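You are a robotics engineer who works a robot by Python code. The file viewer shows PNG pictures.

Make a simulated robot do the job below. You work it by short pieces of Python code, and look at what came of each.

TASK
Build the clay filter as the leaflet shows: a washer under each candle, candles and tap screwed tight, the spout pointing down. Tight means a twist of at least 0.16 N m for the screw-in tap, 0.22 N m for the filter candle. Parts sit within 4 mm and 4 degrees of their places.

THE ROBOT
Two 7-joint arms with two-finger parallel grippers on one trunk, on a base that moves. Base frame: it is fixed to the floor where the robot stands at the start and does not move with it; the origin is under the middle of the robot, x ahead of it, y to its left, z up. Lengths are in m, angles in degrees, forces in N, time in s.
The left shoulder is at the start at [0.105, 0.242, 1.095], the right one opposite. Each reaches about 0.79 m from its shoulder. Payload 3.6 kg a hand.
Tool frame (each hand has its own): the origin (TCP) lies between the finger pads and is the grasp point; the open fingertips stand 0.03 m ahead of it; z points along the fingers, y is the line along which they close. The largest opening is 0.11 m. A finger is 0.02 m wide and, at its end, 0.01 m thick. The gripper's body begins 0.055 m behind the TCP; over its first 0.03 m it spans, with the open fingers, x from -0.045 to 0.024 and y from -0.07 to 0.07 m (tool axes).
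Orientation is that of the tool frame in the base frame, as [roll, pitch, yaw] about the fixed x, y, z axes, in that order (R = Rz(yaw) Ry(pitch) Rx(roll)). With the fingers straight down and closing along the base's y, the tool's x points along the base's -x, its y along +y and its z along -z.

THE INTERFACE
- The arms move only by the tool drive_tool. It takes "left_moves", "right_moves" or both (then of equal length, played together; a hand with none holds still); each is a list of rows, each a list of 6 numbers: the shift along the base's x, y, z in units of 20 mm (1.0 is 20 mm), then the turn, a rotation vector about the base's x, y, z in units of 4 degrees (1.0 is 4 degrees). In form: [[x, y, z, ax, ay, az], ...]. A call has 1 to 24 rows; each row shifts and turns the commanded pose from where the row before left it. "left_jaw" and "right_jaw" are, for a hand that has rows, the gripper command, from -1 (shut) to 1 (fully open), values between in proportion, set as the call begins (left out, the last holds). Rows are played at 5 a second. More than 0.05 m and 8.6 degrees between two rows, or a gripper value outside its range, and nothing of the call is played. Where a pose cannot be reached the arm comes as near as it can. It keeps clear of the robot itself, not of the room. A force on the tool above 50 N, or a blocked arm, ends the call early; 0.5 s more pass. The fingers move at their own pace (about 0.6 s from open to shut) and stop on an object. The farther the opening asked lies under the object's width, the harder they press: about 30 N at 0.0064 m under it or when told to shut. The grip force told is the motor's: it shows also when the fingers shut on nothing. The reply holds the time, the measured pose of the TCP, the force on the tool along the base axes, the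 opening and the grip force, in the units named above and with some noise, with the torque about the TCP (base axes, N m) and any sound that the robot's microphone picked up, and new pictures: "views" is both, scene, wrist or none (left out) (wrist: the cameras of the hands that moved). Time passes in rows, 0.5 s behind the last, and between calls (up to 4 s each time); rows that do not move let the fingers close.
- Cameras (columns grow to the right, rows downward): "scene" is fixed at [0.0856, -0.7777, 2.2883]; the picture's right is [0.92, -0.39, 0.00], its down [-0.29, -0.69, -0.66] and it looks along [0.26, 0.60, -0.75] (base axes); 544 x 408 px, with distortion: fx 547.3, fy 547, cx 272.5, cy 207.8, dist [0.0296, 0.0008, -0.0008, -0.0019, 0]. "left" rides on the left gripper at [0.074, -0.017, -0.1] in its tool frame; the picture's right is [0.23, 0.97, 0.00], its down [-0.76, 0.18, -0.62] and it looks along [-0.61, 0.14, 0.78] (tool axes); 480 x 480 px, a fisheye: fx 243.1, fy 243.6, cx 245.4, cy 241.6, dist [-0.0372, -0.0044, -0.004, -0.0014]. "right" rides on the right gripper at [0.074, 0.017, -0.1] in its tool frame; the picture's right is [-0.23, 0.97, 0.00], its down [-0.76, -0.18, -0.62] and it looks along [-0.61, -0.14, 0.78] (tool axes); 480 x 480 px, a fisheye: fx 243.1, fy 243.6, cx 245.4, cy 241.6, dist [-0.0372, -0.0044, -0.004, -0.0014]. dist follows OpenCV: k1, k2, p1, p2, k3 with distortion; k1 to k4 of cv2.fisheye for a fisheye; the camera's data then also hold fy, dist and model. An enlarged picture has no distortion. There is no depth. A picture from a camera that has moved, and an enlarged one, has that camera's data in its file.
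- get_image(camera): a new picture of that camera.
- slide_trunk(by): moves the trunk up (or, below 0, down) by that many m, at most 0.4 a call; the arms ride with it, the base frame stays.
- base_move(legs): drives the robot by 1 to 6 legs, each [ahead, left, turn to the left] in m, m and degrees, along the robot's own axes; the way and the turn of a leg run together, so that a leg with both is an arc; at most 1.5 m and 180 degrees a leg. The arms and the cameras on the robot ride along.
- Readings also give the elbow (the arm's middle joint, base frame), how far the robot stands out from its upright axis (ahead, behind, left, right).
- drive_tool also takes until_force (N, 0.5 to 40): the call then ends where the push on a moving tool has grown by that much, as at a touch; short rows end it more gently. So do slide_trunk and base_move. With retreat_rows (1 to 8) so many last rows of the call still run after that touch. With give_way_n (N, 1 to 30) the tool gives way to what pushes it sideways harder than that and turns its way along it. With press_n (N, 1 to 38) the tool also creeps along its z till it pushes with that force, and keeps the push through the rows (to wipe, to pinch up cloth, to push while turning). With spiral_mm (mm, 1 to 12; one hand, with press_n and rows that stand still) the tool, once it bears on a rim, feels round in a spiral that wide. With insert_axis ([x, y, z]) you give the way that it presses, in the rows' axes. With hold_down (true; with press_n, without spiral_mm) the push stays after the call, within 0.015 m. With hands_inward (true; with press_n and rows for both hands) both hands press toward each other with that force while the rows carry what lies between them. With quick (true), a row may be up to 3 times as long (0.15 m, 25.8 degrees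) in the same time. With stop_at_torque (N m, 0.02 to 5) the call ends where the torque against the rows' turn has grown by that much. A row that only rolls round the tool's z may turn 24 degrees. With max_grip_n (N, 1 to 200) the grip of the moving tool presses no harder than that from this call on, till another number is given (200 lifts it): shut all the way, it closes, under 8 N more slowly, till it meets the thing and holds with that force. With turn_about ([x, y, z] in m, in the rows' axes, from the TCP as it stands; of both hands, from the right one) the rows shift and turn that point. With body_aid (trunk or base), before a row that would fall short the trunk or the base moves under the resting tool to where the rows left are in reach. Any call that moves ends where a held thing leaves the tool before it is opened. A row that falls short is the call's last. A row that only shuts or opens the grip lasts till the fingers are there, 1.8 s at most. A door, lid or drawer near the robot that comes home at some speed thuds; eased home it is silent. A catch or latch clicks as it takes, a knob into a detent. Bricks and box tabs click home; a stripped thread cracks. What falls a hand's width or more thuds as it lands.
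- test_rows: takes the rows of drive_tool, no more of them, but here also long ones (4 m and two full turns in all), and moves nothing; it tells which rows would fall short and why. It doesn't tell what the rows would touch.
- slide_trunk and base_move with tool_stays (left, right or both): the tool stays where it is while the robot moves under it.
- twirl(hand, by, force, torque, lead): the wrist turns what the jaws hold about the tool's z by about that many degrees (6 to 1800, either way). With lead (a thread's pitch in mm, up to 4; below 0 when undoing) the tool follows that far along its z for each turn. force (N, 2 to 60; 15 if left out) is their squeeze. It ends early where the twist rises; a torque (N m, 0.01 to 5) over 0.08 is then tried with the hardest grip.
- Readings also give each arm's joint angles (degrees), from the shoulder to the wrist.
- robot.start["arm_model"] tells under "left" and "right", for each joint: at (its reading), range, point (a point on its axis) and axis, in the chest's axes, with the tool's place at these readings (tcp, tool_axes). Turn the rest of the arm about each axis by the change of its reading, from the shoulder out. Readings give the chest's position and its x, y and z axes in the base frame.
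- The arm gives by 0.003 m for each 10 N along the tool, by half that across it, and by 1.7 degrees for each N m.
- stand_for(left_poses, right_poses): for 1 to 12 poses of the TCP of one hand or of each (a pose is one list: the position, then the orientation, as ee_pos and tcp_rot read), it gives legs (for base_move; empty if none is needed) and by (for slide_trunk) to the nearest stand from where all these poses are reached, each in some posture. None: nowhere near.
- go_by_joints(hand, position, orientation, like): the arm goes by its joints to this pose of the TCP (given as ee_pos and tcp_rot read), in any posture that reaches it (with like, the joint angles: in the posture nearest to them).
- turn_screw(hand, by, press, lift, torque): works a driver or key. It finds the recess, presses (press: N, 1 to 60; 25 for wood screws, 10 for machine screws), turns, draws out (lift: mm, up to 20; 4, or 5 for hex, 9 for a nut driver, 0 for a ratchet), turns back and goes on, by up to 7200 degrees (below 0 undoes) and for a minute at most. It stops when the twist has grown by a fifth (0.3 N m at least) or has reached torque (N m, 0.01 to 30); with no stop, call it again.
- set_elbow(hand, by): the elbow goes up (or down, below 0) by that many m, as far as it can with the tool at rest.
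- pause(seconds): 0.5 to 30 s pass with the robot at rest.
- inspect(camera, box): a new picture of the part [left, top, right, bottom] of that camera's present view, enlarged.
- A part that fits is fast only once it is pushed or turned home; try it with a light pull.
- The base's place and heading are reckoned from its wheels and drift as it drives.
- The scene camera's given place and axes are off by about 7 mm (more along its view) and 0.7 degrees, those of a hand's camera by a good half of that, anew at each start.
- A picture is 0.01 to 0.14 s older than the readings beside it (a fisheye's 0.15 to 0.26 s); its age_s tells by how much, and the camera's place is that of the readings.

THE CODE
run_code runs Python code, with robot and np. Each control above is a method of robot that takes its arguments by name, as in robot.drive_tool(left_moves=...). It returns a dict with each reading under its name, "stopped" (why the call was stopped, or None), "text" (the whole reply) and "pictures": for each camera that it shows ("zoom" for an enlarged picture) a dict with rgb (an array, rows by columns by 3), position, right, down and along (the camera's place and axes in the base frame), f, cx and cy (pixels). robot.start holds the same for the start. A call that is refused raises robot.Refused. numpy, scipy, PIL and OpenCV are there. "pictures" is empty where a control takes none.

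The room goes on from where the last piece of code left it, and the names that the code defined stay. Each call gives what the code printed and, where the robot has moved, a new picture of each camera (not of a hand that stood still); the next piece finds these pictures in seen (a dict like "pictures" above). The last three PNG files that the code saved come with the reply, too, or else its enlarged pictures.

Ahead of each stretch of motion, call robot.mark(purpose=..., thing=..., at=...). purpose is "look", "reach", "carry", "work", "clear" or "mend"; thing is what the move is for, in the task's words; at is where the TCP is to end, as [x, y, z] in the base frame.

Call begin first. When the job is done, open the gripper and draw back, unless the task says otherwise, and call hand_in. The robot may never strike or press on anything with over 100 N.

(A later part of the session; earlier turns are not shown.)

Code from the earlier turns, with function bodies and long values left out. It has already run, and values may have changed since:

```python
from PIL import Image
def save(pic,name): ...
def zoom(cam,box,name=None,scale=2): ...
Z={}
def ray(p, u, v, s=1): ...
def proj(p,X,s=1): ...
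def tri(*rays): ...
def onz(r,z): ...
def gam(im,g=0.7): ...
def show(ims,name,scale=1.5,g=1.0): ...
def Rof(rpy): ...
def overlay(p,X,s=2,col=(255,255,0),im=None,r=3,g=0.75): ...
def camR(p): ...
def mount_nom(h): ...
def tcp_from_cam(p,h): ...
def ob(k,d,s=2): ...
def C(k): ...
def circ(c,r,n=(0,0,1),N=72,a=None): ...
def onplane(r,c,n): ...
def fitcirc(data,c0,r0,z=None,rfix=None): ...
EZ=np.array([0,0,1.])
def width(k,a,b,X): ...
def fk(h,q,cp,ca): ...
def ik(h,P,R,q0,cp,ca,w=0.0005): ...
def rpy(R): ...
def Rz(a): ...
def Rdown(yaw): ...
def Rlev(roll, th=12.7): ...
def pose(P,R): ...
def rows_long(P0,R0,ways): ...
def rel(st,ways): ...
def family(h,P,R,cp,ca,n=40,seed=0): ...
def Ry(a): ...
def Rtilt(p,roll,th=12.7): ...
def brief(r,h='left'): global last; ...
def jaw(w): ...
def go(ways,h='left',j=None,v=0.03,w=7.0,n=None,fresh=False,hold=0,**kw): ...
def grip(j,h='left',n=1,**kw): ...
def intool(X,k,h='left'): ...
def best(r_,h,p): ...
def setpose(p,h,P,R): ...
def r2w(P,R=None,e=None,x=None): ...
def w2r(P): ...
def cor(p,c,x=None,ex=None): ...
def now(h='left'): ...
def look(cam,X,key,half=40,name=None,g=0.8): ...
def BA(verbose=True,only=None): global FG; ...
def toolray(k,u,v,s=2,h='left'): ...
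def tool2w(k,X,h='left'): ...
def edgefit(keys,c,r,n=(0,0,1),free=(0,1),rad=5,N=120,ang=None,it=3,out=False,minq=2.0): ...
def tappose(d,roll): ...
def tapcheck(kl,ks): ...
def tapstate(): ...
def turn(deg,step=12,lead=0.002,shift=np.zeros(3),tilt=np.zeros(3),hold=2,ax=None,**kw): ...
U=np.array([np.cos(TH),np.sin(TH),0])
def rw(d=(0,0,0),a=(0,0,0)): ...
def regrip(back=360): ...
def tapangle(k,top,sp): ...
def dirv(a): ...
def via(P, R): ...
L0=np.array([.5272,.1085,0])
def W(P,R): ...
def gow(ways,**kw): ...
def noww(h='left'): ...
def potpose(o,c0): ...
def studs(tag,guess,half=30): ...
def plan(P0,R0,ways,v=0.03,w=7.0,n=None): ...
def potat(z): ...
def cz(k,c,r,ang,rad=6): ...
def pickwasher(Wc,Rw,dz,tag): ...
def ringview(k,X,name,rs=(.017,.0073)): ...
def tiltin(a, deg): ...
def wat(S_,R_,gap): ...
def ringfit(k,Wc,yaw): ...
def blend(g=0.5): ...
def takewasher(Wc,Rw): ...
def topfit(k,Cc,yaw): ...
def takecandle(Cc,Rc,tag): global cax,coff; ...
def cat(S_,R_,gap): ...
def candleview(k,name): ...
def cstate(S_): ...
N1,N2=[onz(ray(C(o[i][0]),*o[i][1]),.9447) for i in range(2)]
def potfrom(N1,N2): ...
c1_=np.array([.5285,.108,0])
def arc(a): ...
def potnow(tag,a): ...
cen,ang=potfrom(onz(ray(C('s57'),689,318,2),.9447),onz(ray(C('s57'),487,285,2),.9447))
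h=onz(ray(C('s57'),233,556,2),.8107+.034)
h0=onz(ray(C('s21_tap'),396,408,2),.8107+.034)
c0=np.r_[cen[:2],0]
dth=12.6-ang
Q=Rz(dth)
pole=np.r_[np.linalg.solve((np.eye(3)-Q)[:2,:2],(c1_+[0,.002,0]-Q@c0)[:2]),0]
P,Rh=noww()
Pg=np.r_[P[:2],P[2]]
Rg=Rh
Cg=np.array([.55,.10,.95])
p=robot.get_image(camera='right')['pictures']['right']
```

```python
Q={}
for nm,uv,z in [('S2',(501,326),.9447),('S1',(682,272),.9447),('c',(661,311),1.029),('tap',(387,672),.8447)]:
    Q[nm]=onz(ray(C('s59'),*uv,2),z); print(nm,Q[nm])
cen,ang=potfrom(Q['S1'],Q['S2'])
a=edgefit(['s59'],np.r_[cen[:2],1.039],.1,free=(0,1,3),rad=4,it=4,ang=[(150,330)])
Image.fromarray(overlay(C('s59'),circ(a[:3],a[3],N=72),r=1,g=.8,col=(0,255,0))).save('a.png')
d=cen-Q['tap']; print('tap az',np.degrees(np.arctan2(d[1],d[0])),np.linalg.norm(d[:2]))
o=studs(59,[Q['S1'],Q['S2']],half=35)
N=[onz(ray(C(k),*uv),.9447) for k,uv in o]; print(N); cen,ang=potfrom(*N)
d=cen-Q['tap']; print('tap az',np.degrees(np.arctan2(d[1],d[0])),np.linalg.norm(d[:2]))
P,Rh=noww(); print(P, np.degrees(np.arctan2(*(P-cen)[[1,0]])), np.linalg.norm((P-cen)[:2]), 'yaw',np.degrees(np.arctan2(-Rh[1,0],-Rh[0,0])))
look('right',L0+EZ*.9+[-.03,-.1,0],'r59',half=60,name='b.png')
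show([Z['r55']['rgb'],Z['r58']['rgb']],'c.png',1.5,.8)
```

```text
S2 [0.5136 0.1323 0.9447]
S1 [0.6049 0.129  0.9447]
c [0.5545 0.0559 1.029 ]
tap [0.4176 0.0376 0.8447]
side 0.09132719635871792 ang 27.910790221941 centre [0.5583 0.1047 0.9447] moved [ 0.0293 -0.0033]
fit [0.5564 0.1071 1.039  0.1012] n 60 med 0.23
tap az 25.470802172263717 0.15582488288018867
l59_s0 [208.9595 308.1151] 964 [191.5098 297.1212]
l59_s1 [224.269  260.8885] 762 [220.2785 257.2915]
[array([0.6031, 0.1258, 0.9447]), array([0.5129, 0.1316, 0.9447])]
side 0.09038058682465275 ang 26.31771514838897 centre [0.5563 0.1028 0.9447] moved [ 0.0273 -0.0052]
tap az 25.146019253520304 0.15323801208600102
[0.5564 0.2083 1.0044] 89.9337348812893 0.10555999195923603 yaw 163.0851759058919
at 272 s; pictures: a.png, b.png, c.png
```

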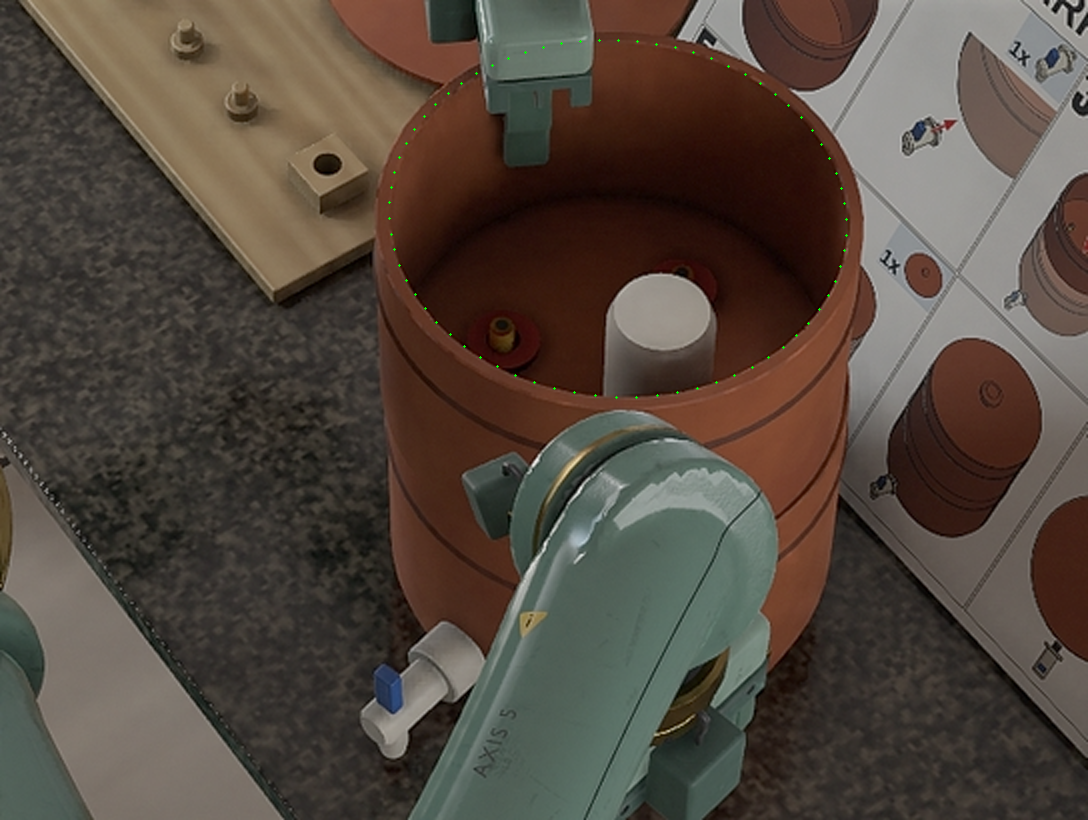

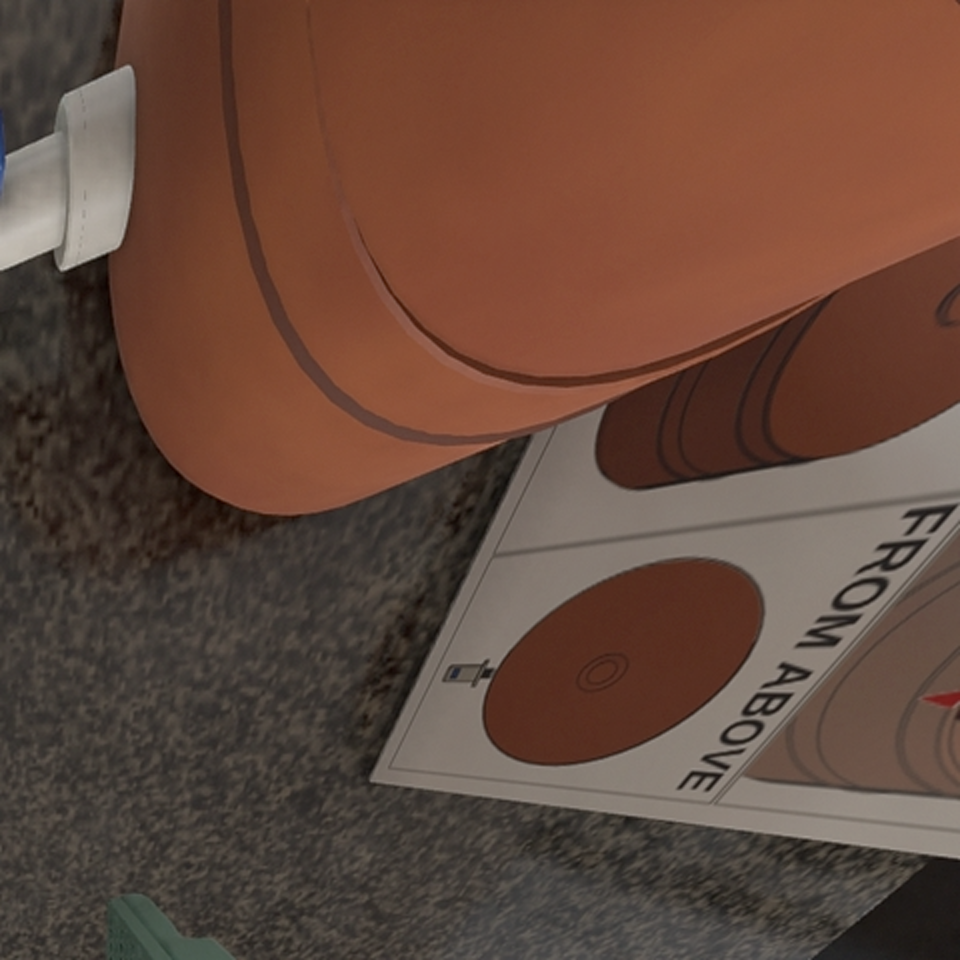

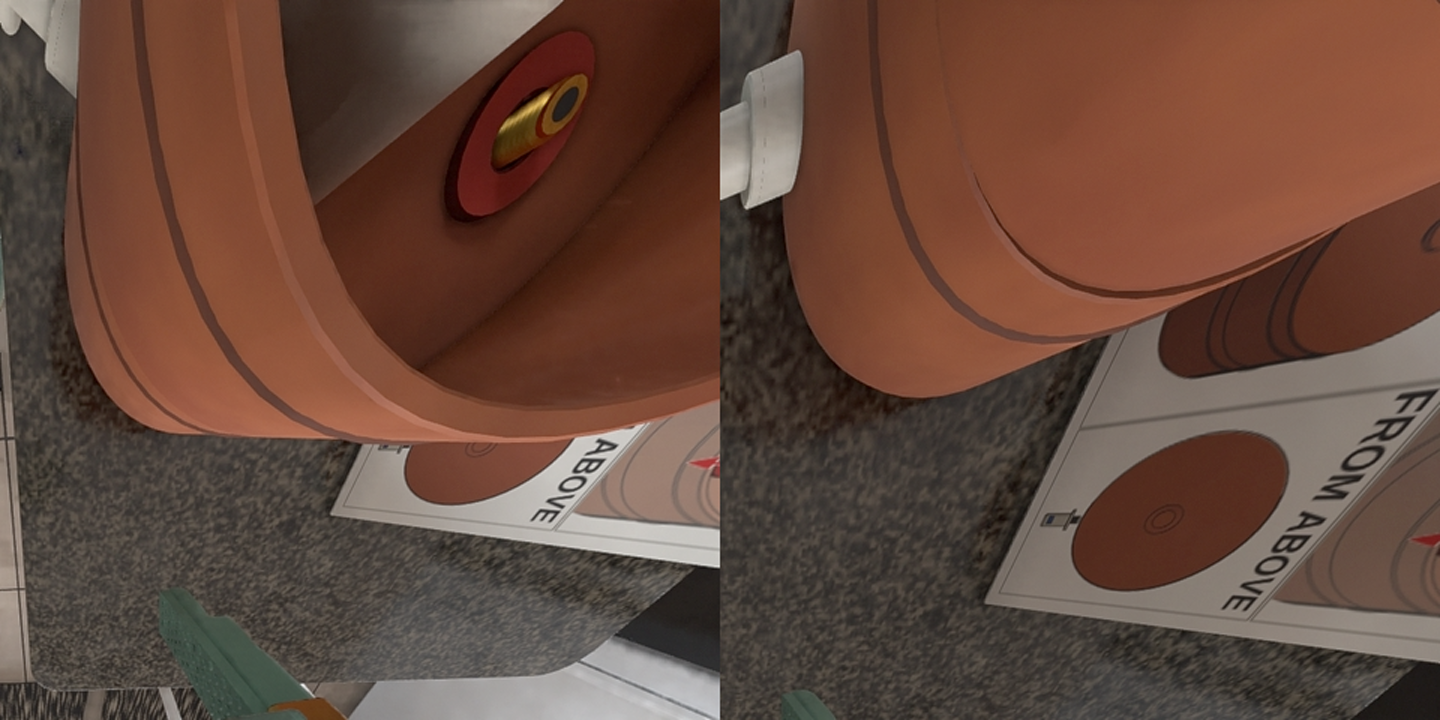

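```python
P,Rh=noww()
robot.mark(purpose='mend',thing='upper pot',at=(P+[.0015,-.0025,0]).tolist())
r=gow([(P+[.0013,-.0022,0],Rz(13)@Rh)],fresh=True,n=4,hold=2)
look('right',L0+EZ*.9+[-.03,-.1,0],'r60',half=60,name='b.png')
look('scene',Cg-EZ*.03-U*.03,'s60',half=62,name='a.png')
o=studs(60,N,half=35)
N=[onz(ray(C(k),*uv),.9447) for k,uv in o]; print(N); cen,ang=potfrom(*N)
P,Rh=noww(); print(P, np.degrees(np.arctan2(*(P-cen)[[1,0]])), np.linalg.norm((P-cen)[:2]), 'yaw',np.degrees(np.arctan2(-Rh[1,0],-Rh[0,0])),np.degrees(Rh[:2,2]))
```

```text
t 272.9 stopped None
  left ee_pos=[0.5595, 0.2048, 1.004] tcp_rot=[180.0, 0.1, -5.2] wrist_force=[1.3, -2.8, 1.4] torque=[0.04, -0.05, 0.52] grip_width=0.0074 gripper_force=30.4 joint angles=[90.7, 18.3, -81.9, 103.5, 125.5, -120.0, -54.7]
   {'left_mean force': [1.02, -2.39, 1.61], 'right_mean force': [0.38, 0.18, 0.14], "left joints allow a turn about the tool's z of": [140.0, -290.0]}
  err mm: read [-1.6  4.1 -0.4] cam [-3.1  4.4 -0.4] deg [ 0.85  0.82 -0.69]
l60_s0 [418.7616 468.2922] 2714 [188.0758 286.8406]
l60_s1 [202.0438 240.8575] 730 [215.2081 245.3698]
[array([0.5788, 0.0663, 0.9447]), array([0.5134, 0.1338, 0.9447])]
side 0.09392314663972386 ang -15.907254650987397 centre [0.5274 0.082  0.9447] moved [-0.0016 -0.026 ]
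[0.5555 0.2098 1.0047] 77.60539869166591 0.1309103407497832 yaw 175.39441091324764 [-0.0065  0.0008]
at 273 s; pictures: scene, left, b.png, a.png
```

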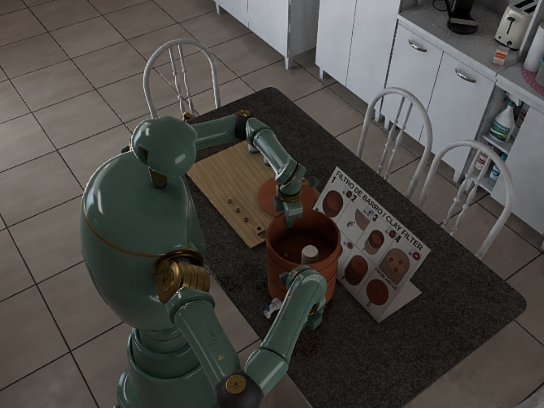

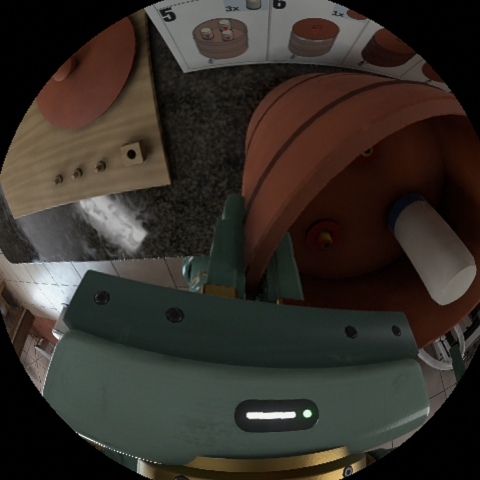

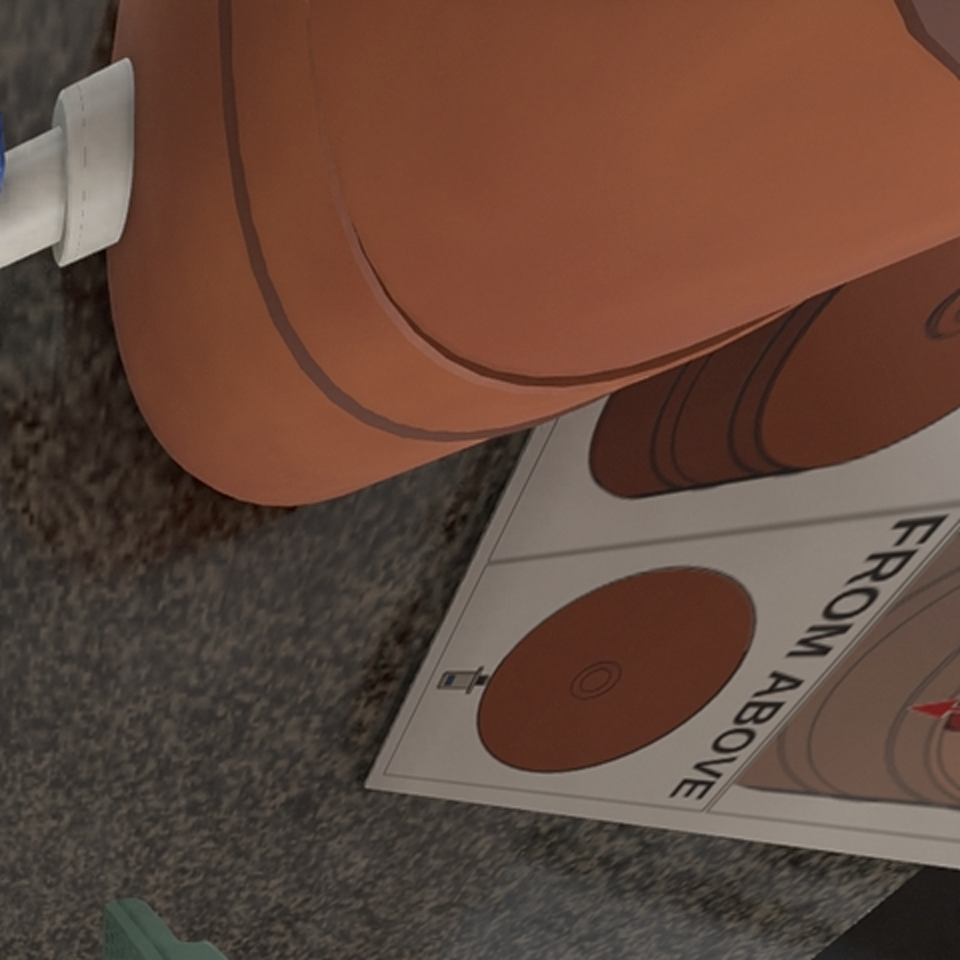

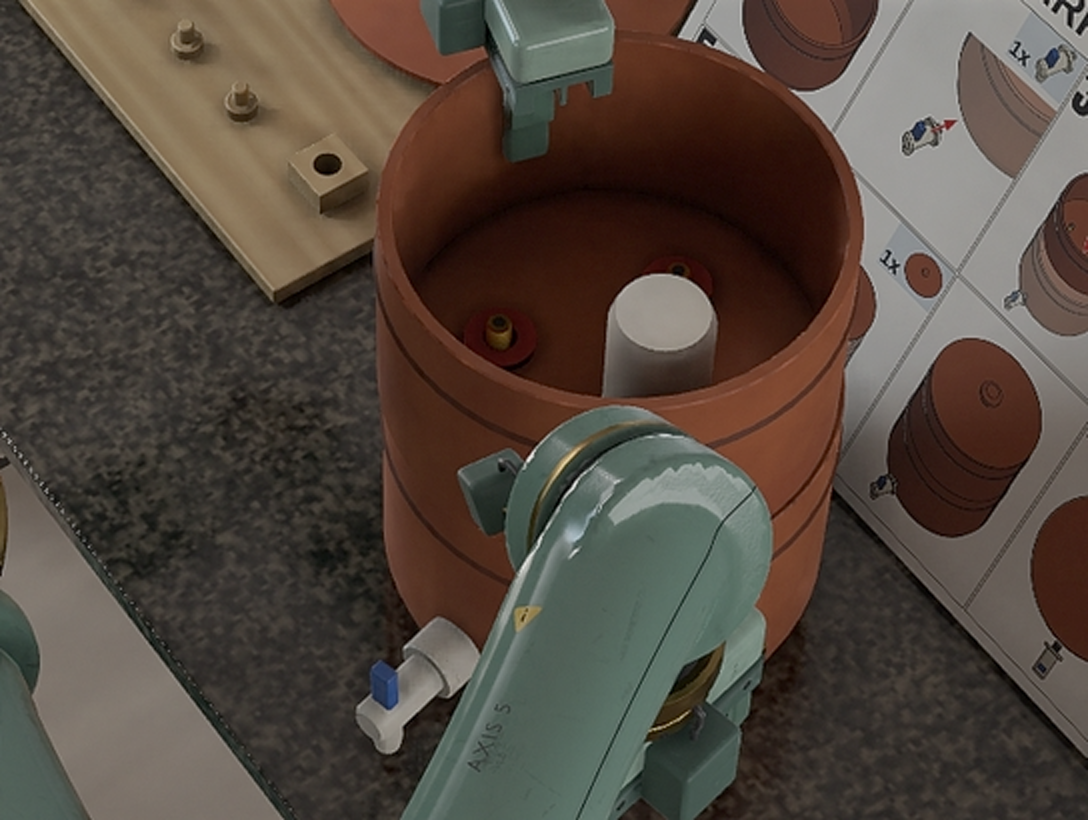

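```python
Cg=np.array([.556,.105,0])
look('right',Cg+EZ*.921+dirv(-110)*.107,'r61',half=40,name='a.png',g=.7)
look('right',Cg+EZ*.921+dirv(-165)*.107,'r61b',half=40,name='b.png',g=.7)
look('left',Cg+EZ*.921+dirv(70)*.107,'l61',half=50,name='c.png',g=.6)
print(C('r61')['position'],C('r61')['f'],C('l61')['position'])
```

```text
[ 0.4176 -0.09    1.1401] 285.0 [0.6327 0.2225 1.1025]
at 273 s; pictures: a.png, b.png, c.png
```

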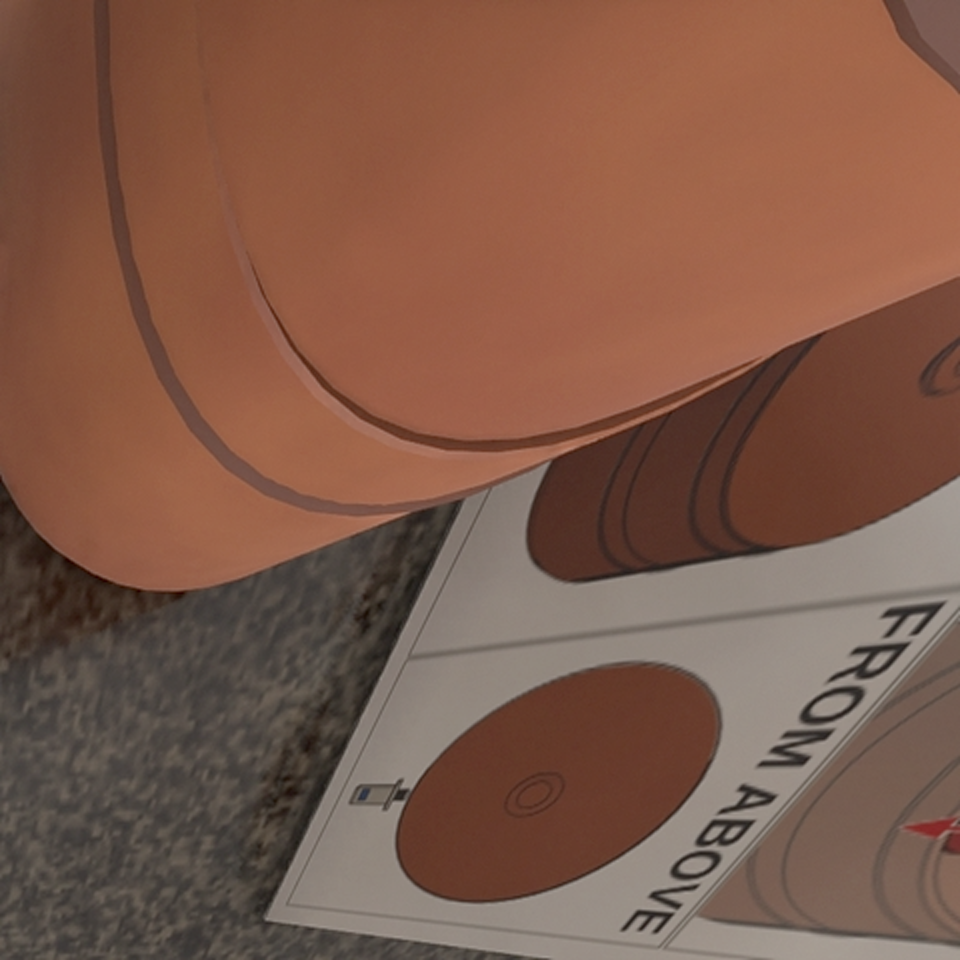

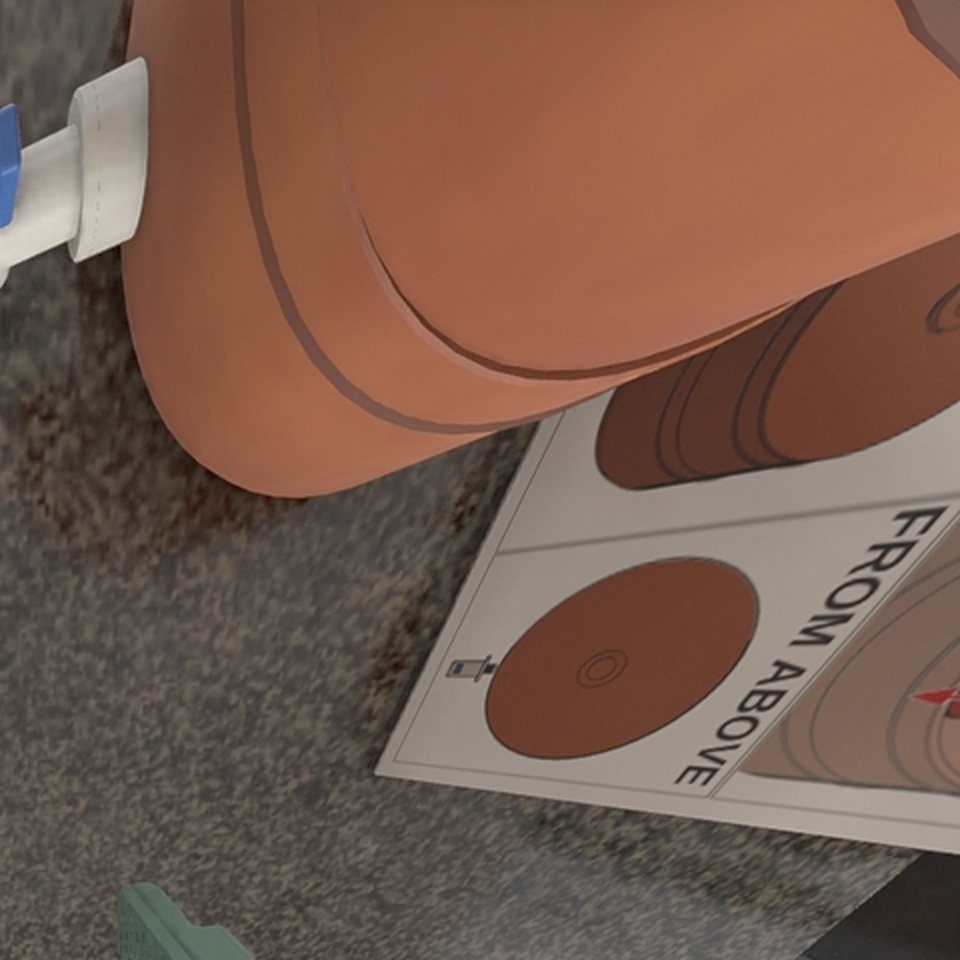

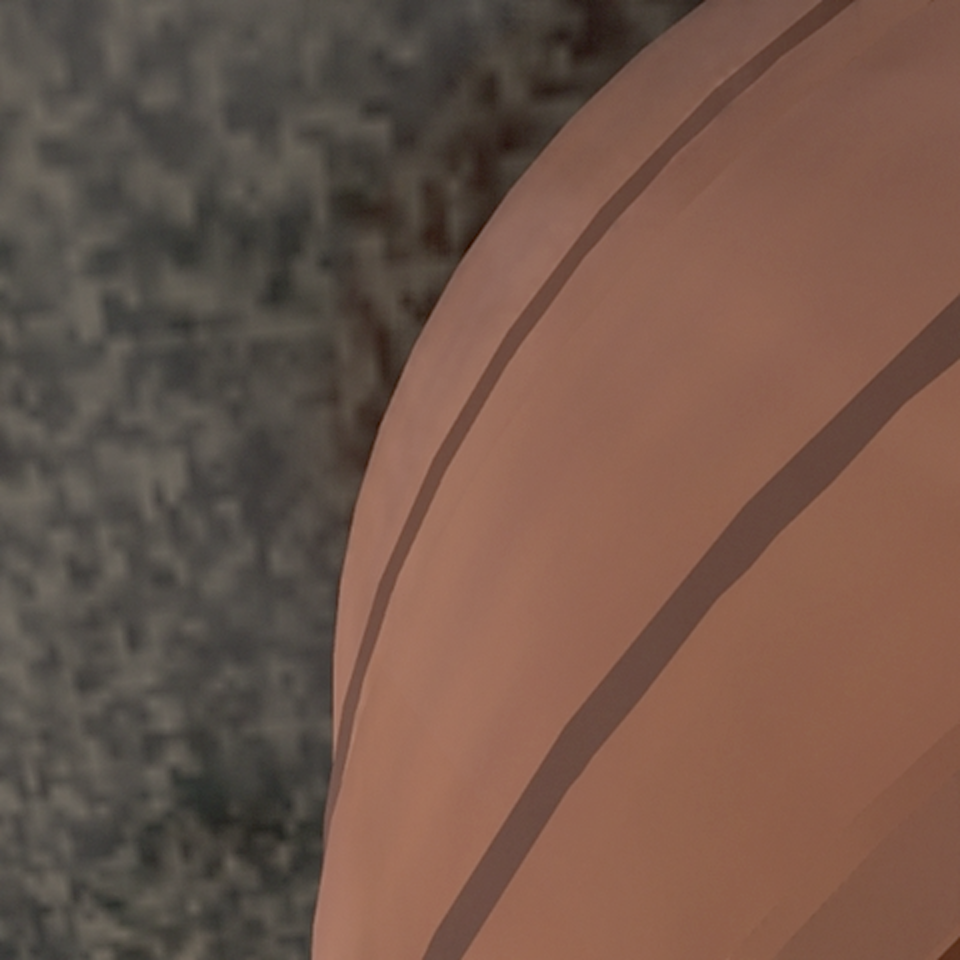

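```python
p=C('r61')
for a,b,c in [((500,440),(500,452),(500,460)),((400,427),(395,437),(390,447)),((320,375),(315,382),(305,390)),((260,285),(258,287),(248,292)),((620,408),(623,420),(626,426)),((225,180),(225,180),(218,182))]:
    A,B,Cc_=[onz(ray(p,*x,2),.921) for x in (a,b,c)]
    Cc_=onz(ray(p,*c,2),.9197)
    d=A-Cg; az=np.degrees(np.arctan2(d[1],d[0])); rr=lambda X:np.linalg.norm((X-Cg)[:2])*1000
    print(round(az),np.round([rr(A),rr(B),rr(Cc_)],1))
Q={}
for nm,uv,z in [('S2',(498,323),.9447),('S1',(678,270),.9447),('c',(662,312),1.029),('tap',(383,667),.8447)]:
    Q[nm]=onz(ray(C('s60'),*uv,2),z); print(nm,Q[nm])
cen,ang=potfrom(Q['S1'],Q['S2'])
d=cen-Q['tap']; print('tap az',np.degrees(np.arctan2(d[1],d[0])),np.linalg.norm(d[:2]))
print([k for k in Z if k[0]=='r'])
```

```text
-77 [106.9 108.7 109.7]
-90 [106.7 108.1 109. ]
-103 [106.5 107.6 108.5]
-115 [106.5 106.8 107.6]
-64 [106.3 108.6 109.8]
-125 [106.4 106.4 106.7]
S2 [0.513  0.1344 0.9447]
S1 [0.6036 0.1308 0.9447]
c [0.5547 0.0553 1.029 ]
tap [0.4169 0.0408 0.8447]
side 0.09070705675891323 ang 27.685733967480814 centre [0.5573 0.1066 0.9447] moved [ 0.0283 -0.0014]
tap az 25.116143865623112 0.15502087593545436
['r_boss', 'r_low', 'r_board', 'r_f1', 'r_f2', 'r3_tap', 'r_chair', 'r4_boss', 'r21_base', 'r21_tab', 'r22_w', 'r22_low', 'r30', 'r31', 'r32', 'r55', 'r58', 'r59', 'r60', 'r61', 'r61b']
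at 273 s; pictures: none, as the robot has not moved
```

```python
P,Rh=noww()
robot.mark(purpose='mend',thing='upper pot',at=(P+[.0075,-.003,0]).tolist())
r=gow([(P+[.0075,-.003,0],Rz(-3)@Rh)],fresh=True,n=5,hold=2)
look('right',Cg+EZ*.921+dirv(-110)*.107,'r62',half=40,name='b.png',g=.7)
look('scene',np.array([.55,.10,.95])-EZ*.03-U*.03,'s62',half=62,name='a.png')
```

```text
t 274.4 stopped None
  left ee_pos=[0.5675, 0.2042, 1.0034] tcp_rot=[-179.9, -0.1, -7.9] wrist_force=[1.3, 1.6, 0.5] torque=[0.18, 0.07, 0.57] grip_width=0.007 gripper_force=29.9 joint angles=[90.2, 17.7, -81.2, 101.4, 125.5, -120.9, -58.4]
   {'left_mean force': [0.56, 1.32, 0.34], 'right_mean force': [0.35, -0.25, -0.02], "left joints allow a turn about the tool's z of": [140.0, -290.0]}
  err mm: read [ 1.1  2.8 -1.3] cam [0.4 3.1 0.4] deg [0.06 0.11 0.39]
at 274 s; pictures: scene, left, b.png, a.png
```

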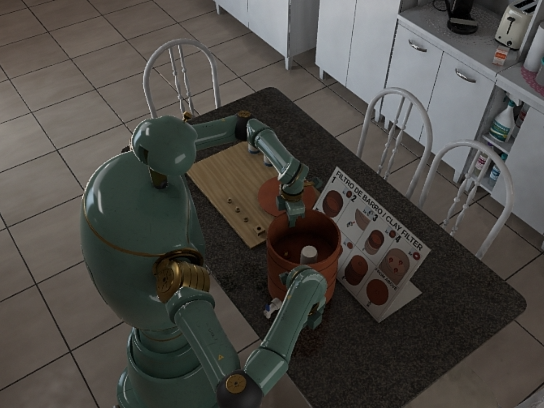

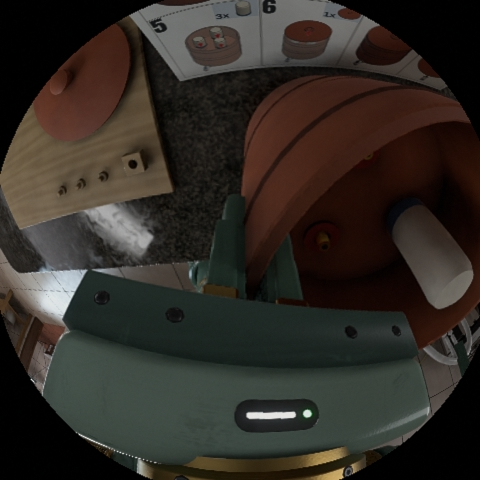

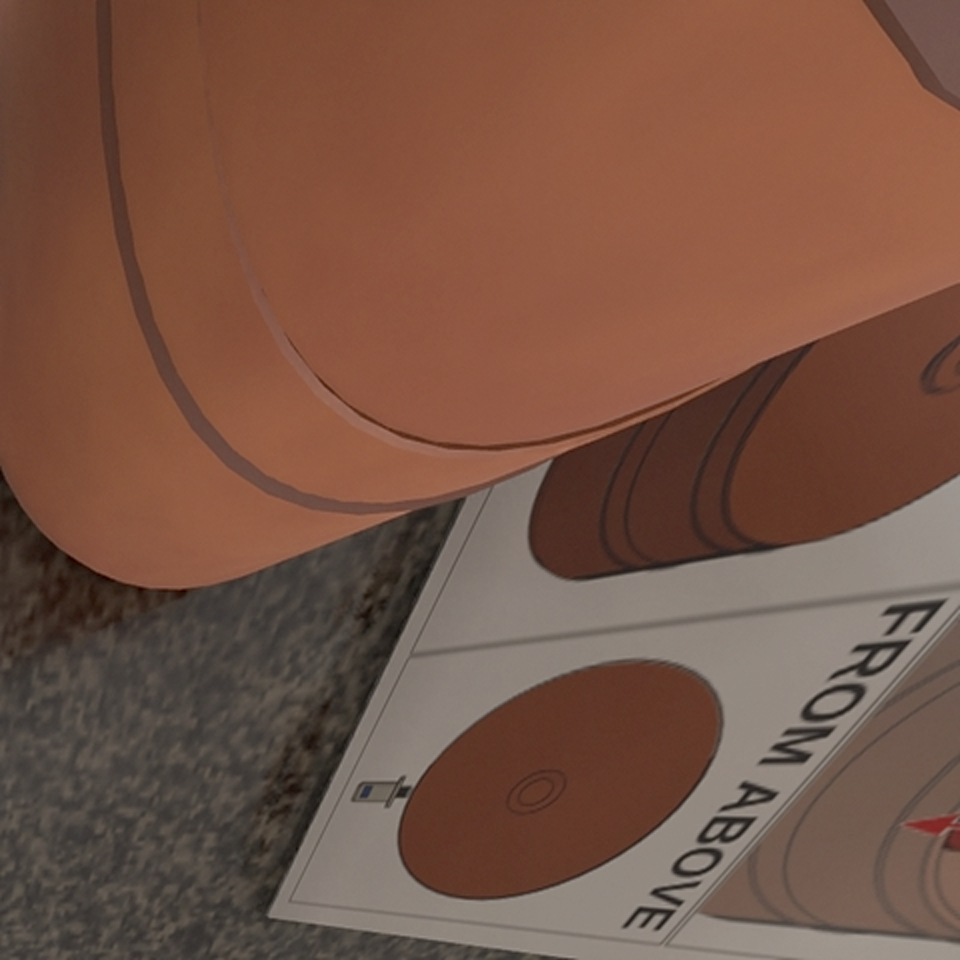

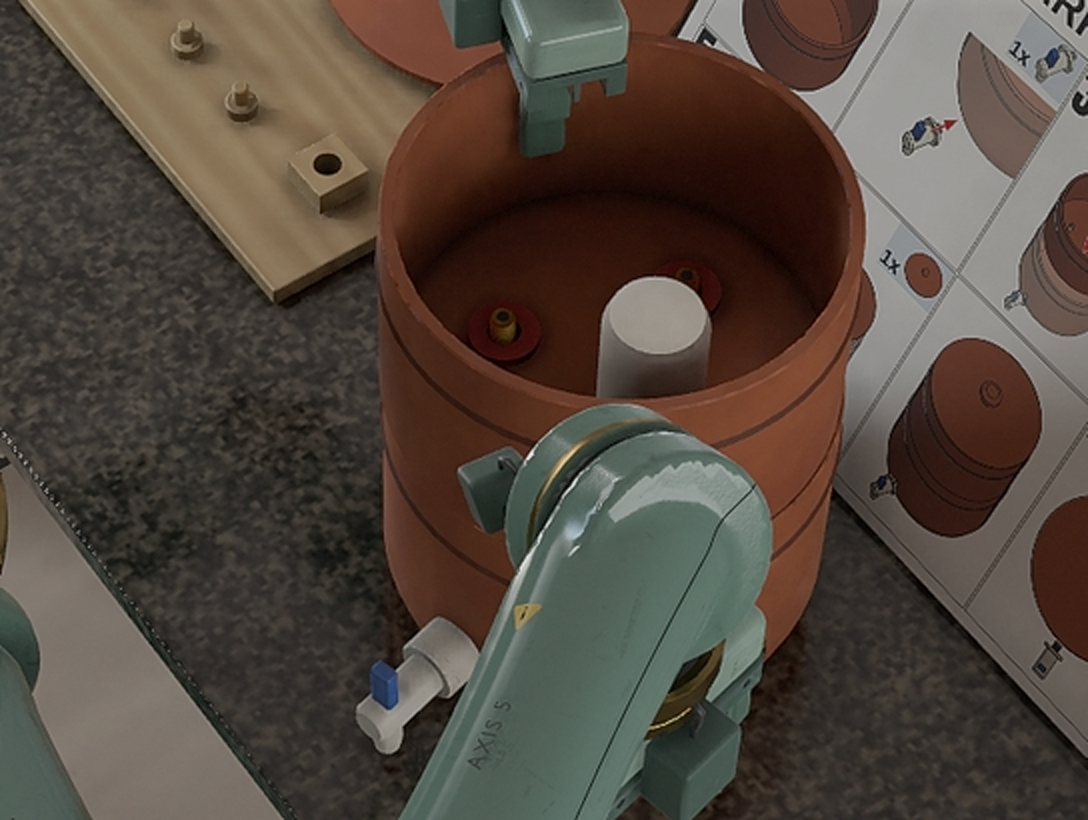

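```python
p=C('r62')
for a,b,c in [((500,446),(500,450),(500,459)),((400,432),(397,437),(392,447)),((320,378),(317,381),(308,390)),((260,288),(260,288),(251,293)),((620,417),(621,421),(623,426))]:
    A,B,Cc_=[onz(ray(p,*x,2),.921) for x in (a,b,c)]
    Cc_=onz(ray(p,*c,2),.9197)
    d=A-Cg; az=np.degrees(np.arctan2(d[1],d[0])); rr=lambda X:np.linalg.norm((X-Cg)[:2])*1000
    print(round(az),np.round([rr(A),rr(B),rr(Cc_)],1))
Q={}
for nm,uv,z in [('S2',(502,316),.9447),('S1',(686,274),.9447),('c',(656,315),1.029),('tap',(383,667),.8447)]:
    Q[nm]=onz(ray(C('s62'),*uv,2),z); print(nm,Q[nm])
cen,ang=potfrom(Q['S1'],Q['S2'])
d=cen-Q['tap']; print('tap az',np.degrees(np.arctan2(d[1],d[0])),np.linalg.norm(d[:2]))
d=Q['c']-Q['S2']; print('ang from S2->c',np.degrees(np.arctan2(d[1],d[0]))+90)
look('left',Q['S1'],'l62_1',half=25); look('left',Q['S2'],'l62_2',half=25)
show([Z['l62_1']['rgb'],Z['l62_2']['rgb']],'a.png',1,.6)
show([Z['r31']['rgb'],Z['r32']['rgb']],'b.png',1.5,.7)
```

```text
-76 [107.4 108.  109.2]
-90 [106.9 107.6 108.6]
-103 [106.4 107.  107.9]
-115 [106.3 106.3 107. ]
-63 [107.5 108.3 109.3]
S2 [0.5163 0.1374 0.9447]
S1 [0.6061 0.1272 0.9447]
c [0.5516 0.0548 1.029 ]
tap [0.4169 0.0408 0.8447]
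side 0.09034671520945836 ang 23.48165994619015 centre [0.5582 0.1065 0.9447] moved [ 0.0292 -0.0015]
tap az 24.916801207053588 0.15586766996766901
ang from S2->c 23.111822574999138
at 274 s; pictures: a.png, b.png
```

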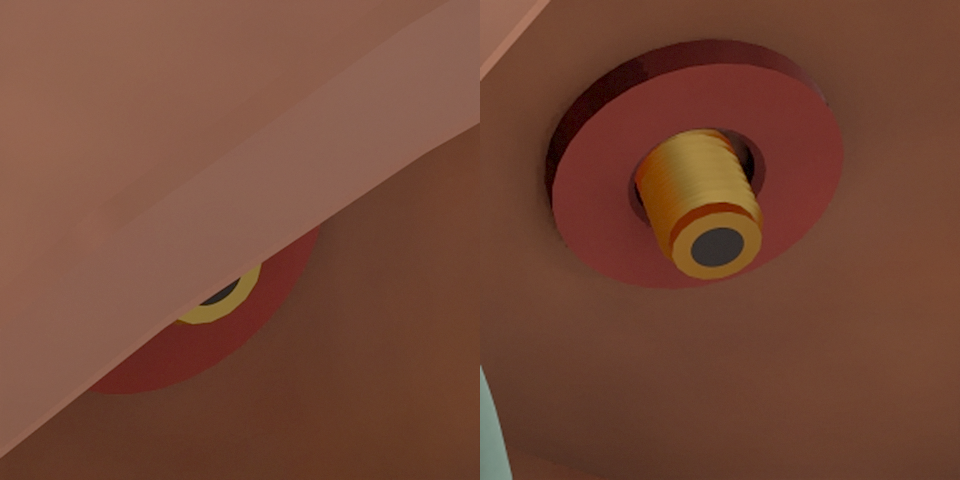

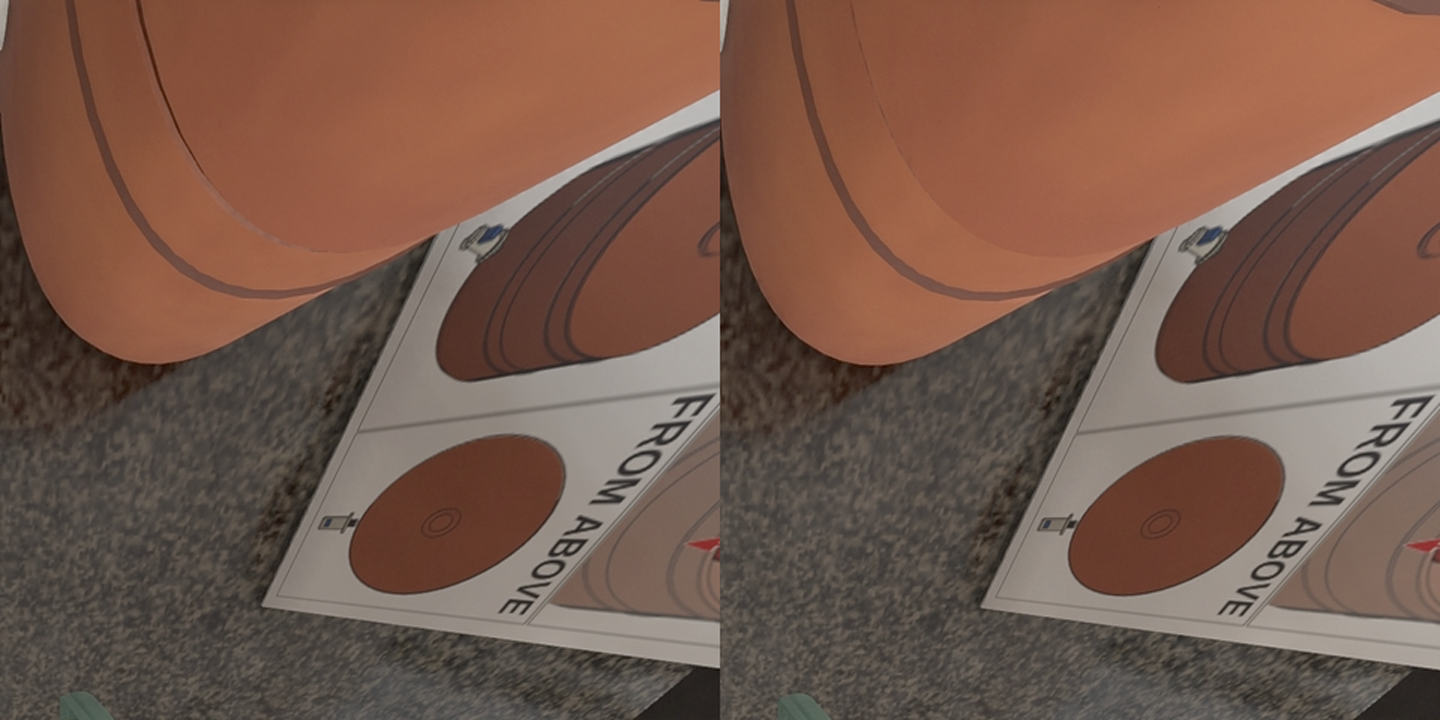

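```python
P,Rh=noww()
robot.mark(purpose='mend',thing='upper pot',at=(P+[.0003,-.002,0]).tolist())
r=gow([(P+[.0002,-.0023,0],Rz(1.5)@Rh)],fresh=True,n=3,hold=2)
look('right',Cg+EZ*.921+dirv(-110)*.107,'r63',half=40,name='b.png',g=.7)
look('scene',np.array([.55,.10,.95])-EZ*.03-U*.03,'s63',half=62,name='a.png')
```

```text
t 275.5 stopped None
  left ee_pos=[0.5686, 0.2031, 1.0039] tcp_rot=[180.0, 0.0, -7.0] wrist_force=[2.6, 5.1, 2.6] torque=[0.03, 0.1, 0.54] grip_width=0.0064 gripper_force=30.1 joint angles=[90.3, 17.5, -81.3, 101.0, 125.4, -120.7, -57.7]
   {'left_mean force': [2.22, 4.03, 1.71], 'right_mean force': [0.03, 0.32, 0.15], "left joints allow a turn about the tool's z of": [140.0, -290.0]}
  err mm: read [ 1.5  1.5 -0.7] cam [0.5 1.3 0.2] deg [-0.11 -0.01 -0.55]
at 276 s; pictures: scene, b.png, a.png
```

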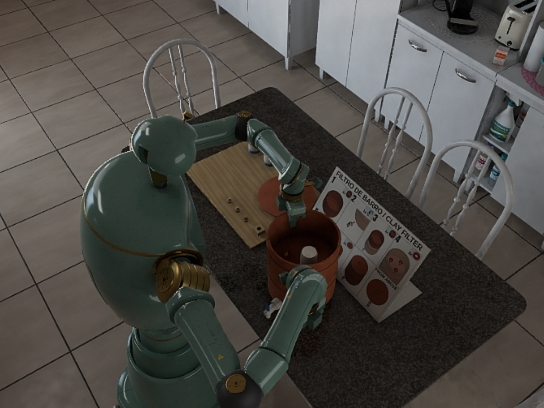

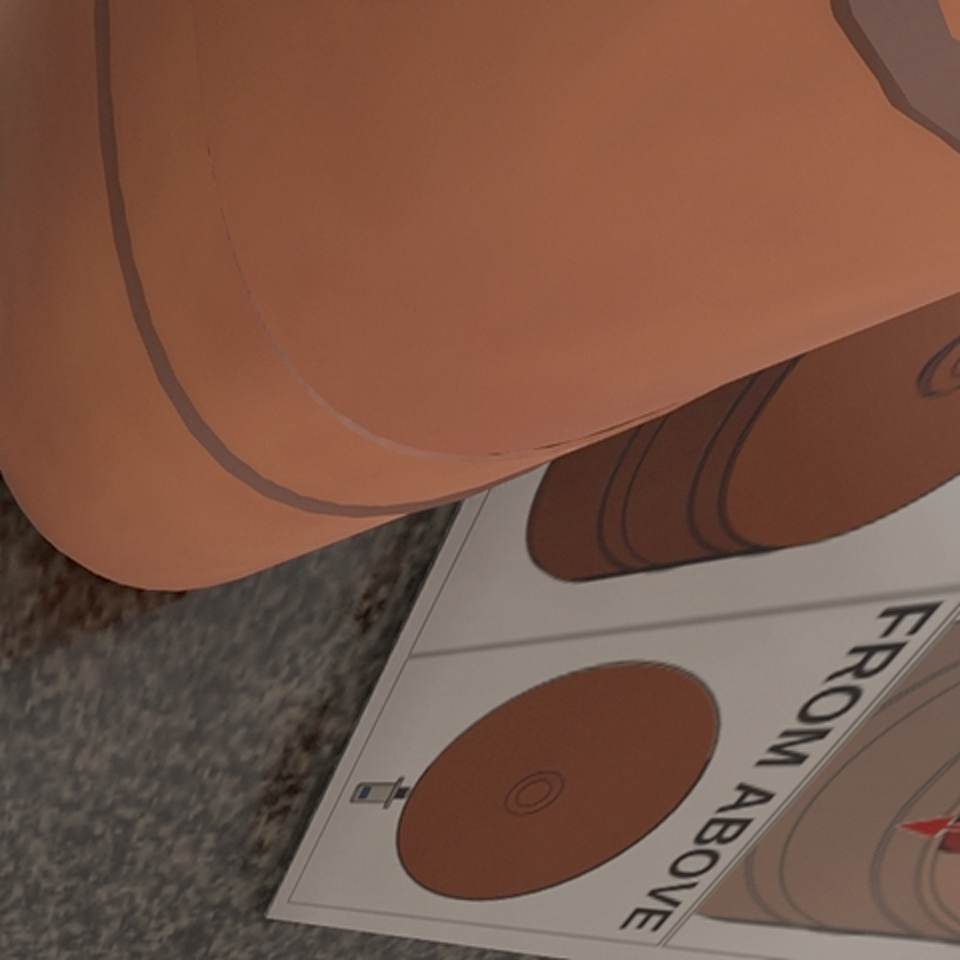

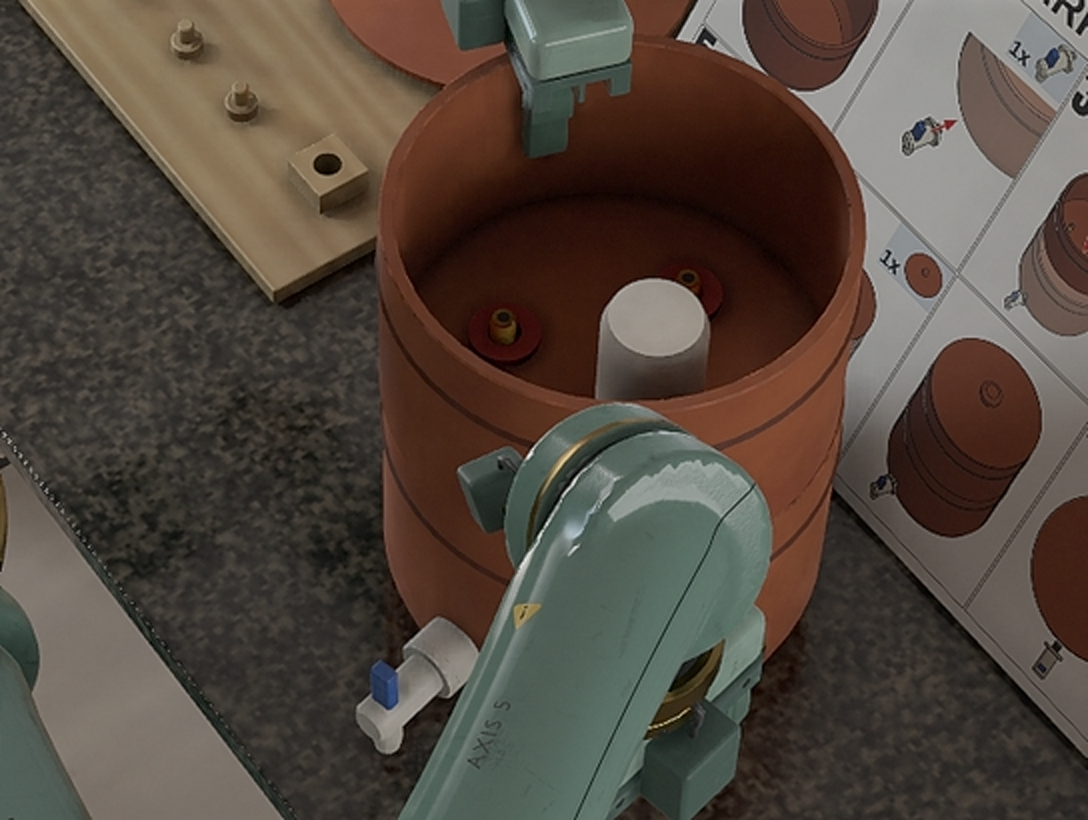

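```python
Q={}
for nm,uv,z in [('S2',(503,317),.9447),('S1',(688,277),.9447),('c',(655,317),1.029)]:
    Q[nm]=onz(ray(C('s63'),*uv,2),z); print(nm,Q[nm])
cen,ang=potfrom(Q['S1'],Q['S2'])
P,Rh=noww()
Ct=Q['c']+[-.001,-.001,0]
R1=Rdown(263+10)
ways=[(P+EZ*.075,Rh),((P+Ct)/2*[1,1,0]+EZ*1.09,Rdown(223)),(Ct+EZ*.043,R1)]
rows=plan(*now(),[W(*x) for x in ways],0.03,8.0,None)
print(len(rows)); print(robot.test_rows(left_moves=rows)['text'][:600])
```

```text
S2 [0.5165 0.1367 0.9447]
S1 [0.6062 0.1252 0.9447]
c [0.5507 0.054  1.029 ]
side 0.09040555445360621 ang 22.68542878494054 centre [0.558  0.1052 0.9447] moved [ 0.029  -0.0028]
17
every row is in reach
at 276 s; pictures: scene
```

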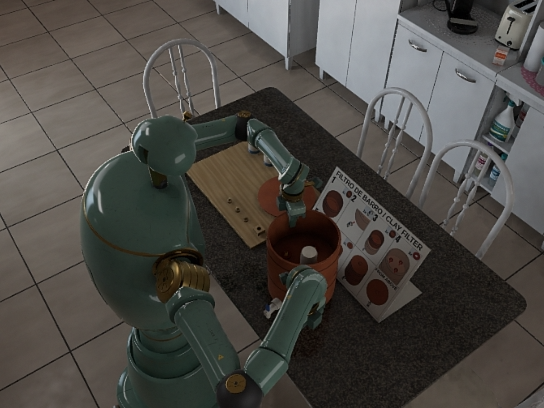

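```python
def path(rows,P0):
    return P0+np.cumsum(np.array(rows)[:,:3],0)*.02
print(np.round(path(rows,P),3)); print(np.round(np.cumsum(np.array(rows)[:,5])*4))
```

```text
[[0.565 0.208 1.02 ]
 [0.565 0.208 1.05 ]
 [0.565 0.208 1.076]
 [0.564 0.207 1.082]
 [0.564 0.199 1.085]
 [0.562 0.187 1.087]
 [0.561 0.172 1.088]
 [0.559 0.156 1.089]
 [0.557 0.141 1.09 ]
 [0.556 0.128 1.09 ]
 [0.555 0.116 1.089]
 [0.553 0.103 1.088]
 [0.552 0.091 1.085]
 [0.551 0.079 1.082]
 [0.55  0.067 1.078]
 [0.548 0.058 1.074]
 [0.548 0.053 1.072]]
[ 0. -0. -0.  5. 13. 20. 28. 36. 44. 51. 59. 67. 75. 82. 90. 96. 99.]
at 276 s; pictures: none, as the robot has not moved
```

```python
robot.mark(purpose='clear',thing='upper pot',at=(P+EZ*.075).tolist())
r=grip(jaw(.062),n=1)
assert r['left_grip_width']>.04
robot.mark(purpose='reach',thing='filter candle',at=Ct.tolist())
r=gow(ways,fresh=True,v=.03,w=8,hold=2)
look('left',Ct,'l64_c',half=60)
a=edgefit(['l64_c'],Ct,.021,free=(0,1,2),rad=12,it=5,minq=.3)
Image.fromarray(overlay(C('l64_c'),circ(a[:3],a[3],N=36),r=1,g=1,col=(255,0,0))).save('b.png')
o=studs(64,[Q['S1'],Q['S2']],half=30)
N=[onz(ray(C(k),*uv),.9447) for k,uv in o]; print(N); cen,ang=potfrom(*N); print('S3',cen+dirv(ang+240)*.052)
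look('right',Cg+EZ*.921+dirv(-110)*.107,'r64',half=40,name='a.png',g=.7)
```

```text
t 277.2 stopped None
  left ee_pos=[0.569, 0.2026, 1.004] tcp_rot=[180.0, 0.1, -6.0] wrist_force=[-0.5, -0.2, 0.1] torque=[0.0, 0.02, 0.0] grip_width=0.0622 gripper_force=0.0 joint angles=[90.5, 17.5, -81.5, 100.9, 125.4, -120.4, -57.0]
   {'left_mean force': [0.6, 0.22, -0.33], 'right_mean force': [-0.12, -0.08, 0.07], "left joints allow a turn about the tool's z of": [140.0, -290.0]}
t 281.1 stopped None
  left ee_pos=[0.5509, 0.0464, 1.0716] tcp_rot=[179.9, -0.3, 90.6] wrist_force=[-0.2, -1.1, -0.5] torque=[0.03, -0.02, 0.0] grip_width=0.0622 gripper_force=0.0 joint angles=[117.6, -12.6, -102.1, 69.7, 144.1, -99.0, 24.8]
   {'left_mean force': [0.08, -0.4, -0.09], 'right_mean force': [0.07, -0.24, 0.69], "left joints allow a turn about the tool's z of": [240.0, -160.0]}
  err mm: read [-0.5 -1.3 -0.4] cam [-1.8 -2.3 -0.2] deg [ 0.42 -0.05 -1.73]
fit [0.5503 0.0531 1.0296 0.021 ] n 116 med 0.05
l64_s0 [202.3362 288.2113] 705 [207.2542 281.0967]
l64_s1 [244.6344 284.4395] 785 [244.5821 283.8253]
[array([0.6058, 0.124 , 0.9447]), array([0.5165, 0.1367, 0.9447])]
side 0.09018472012232655 ang 21.9527442468966 centre [0.5576 0.1046 0.9447] moved [ 0.0286 -0.0034]
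S3 [0.5503 0.0531 0.9447]
at 281 s; pictures: scene, left, b.png, a.png
```

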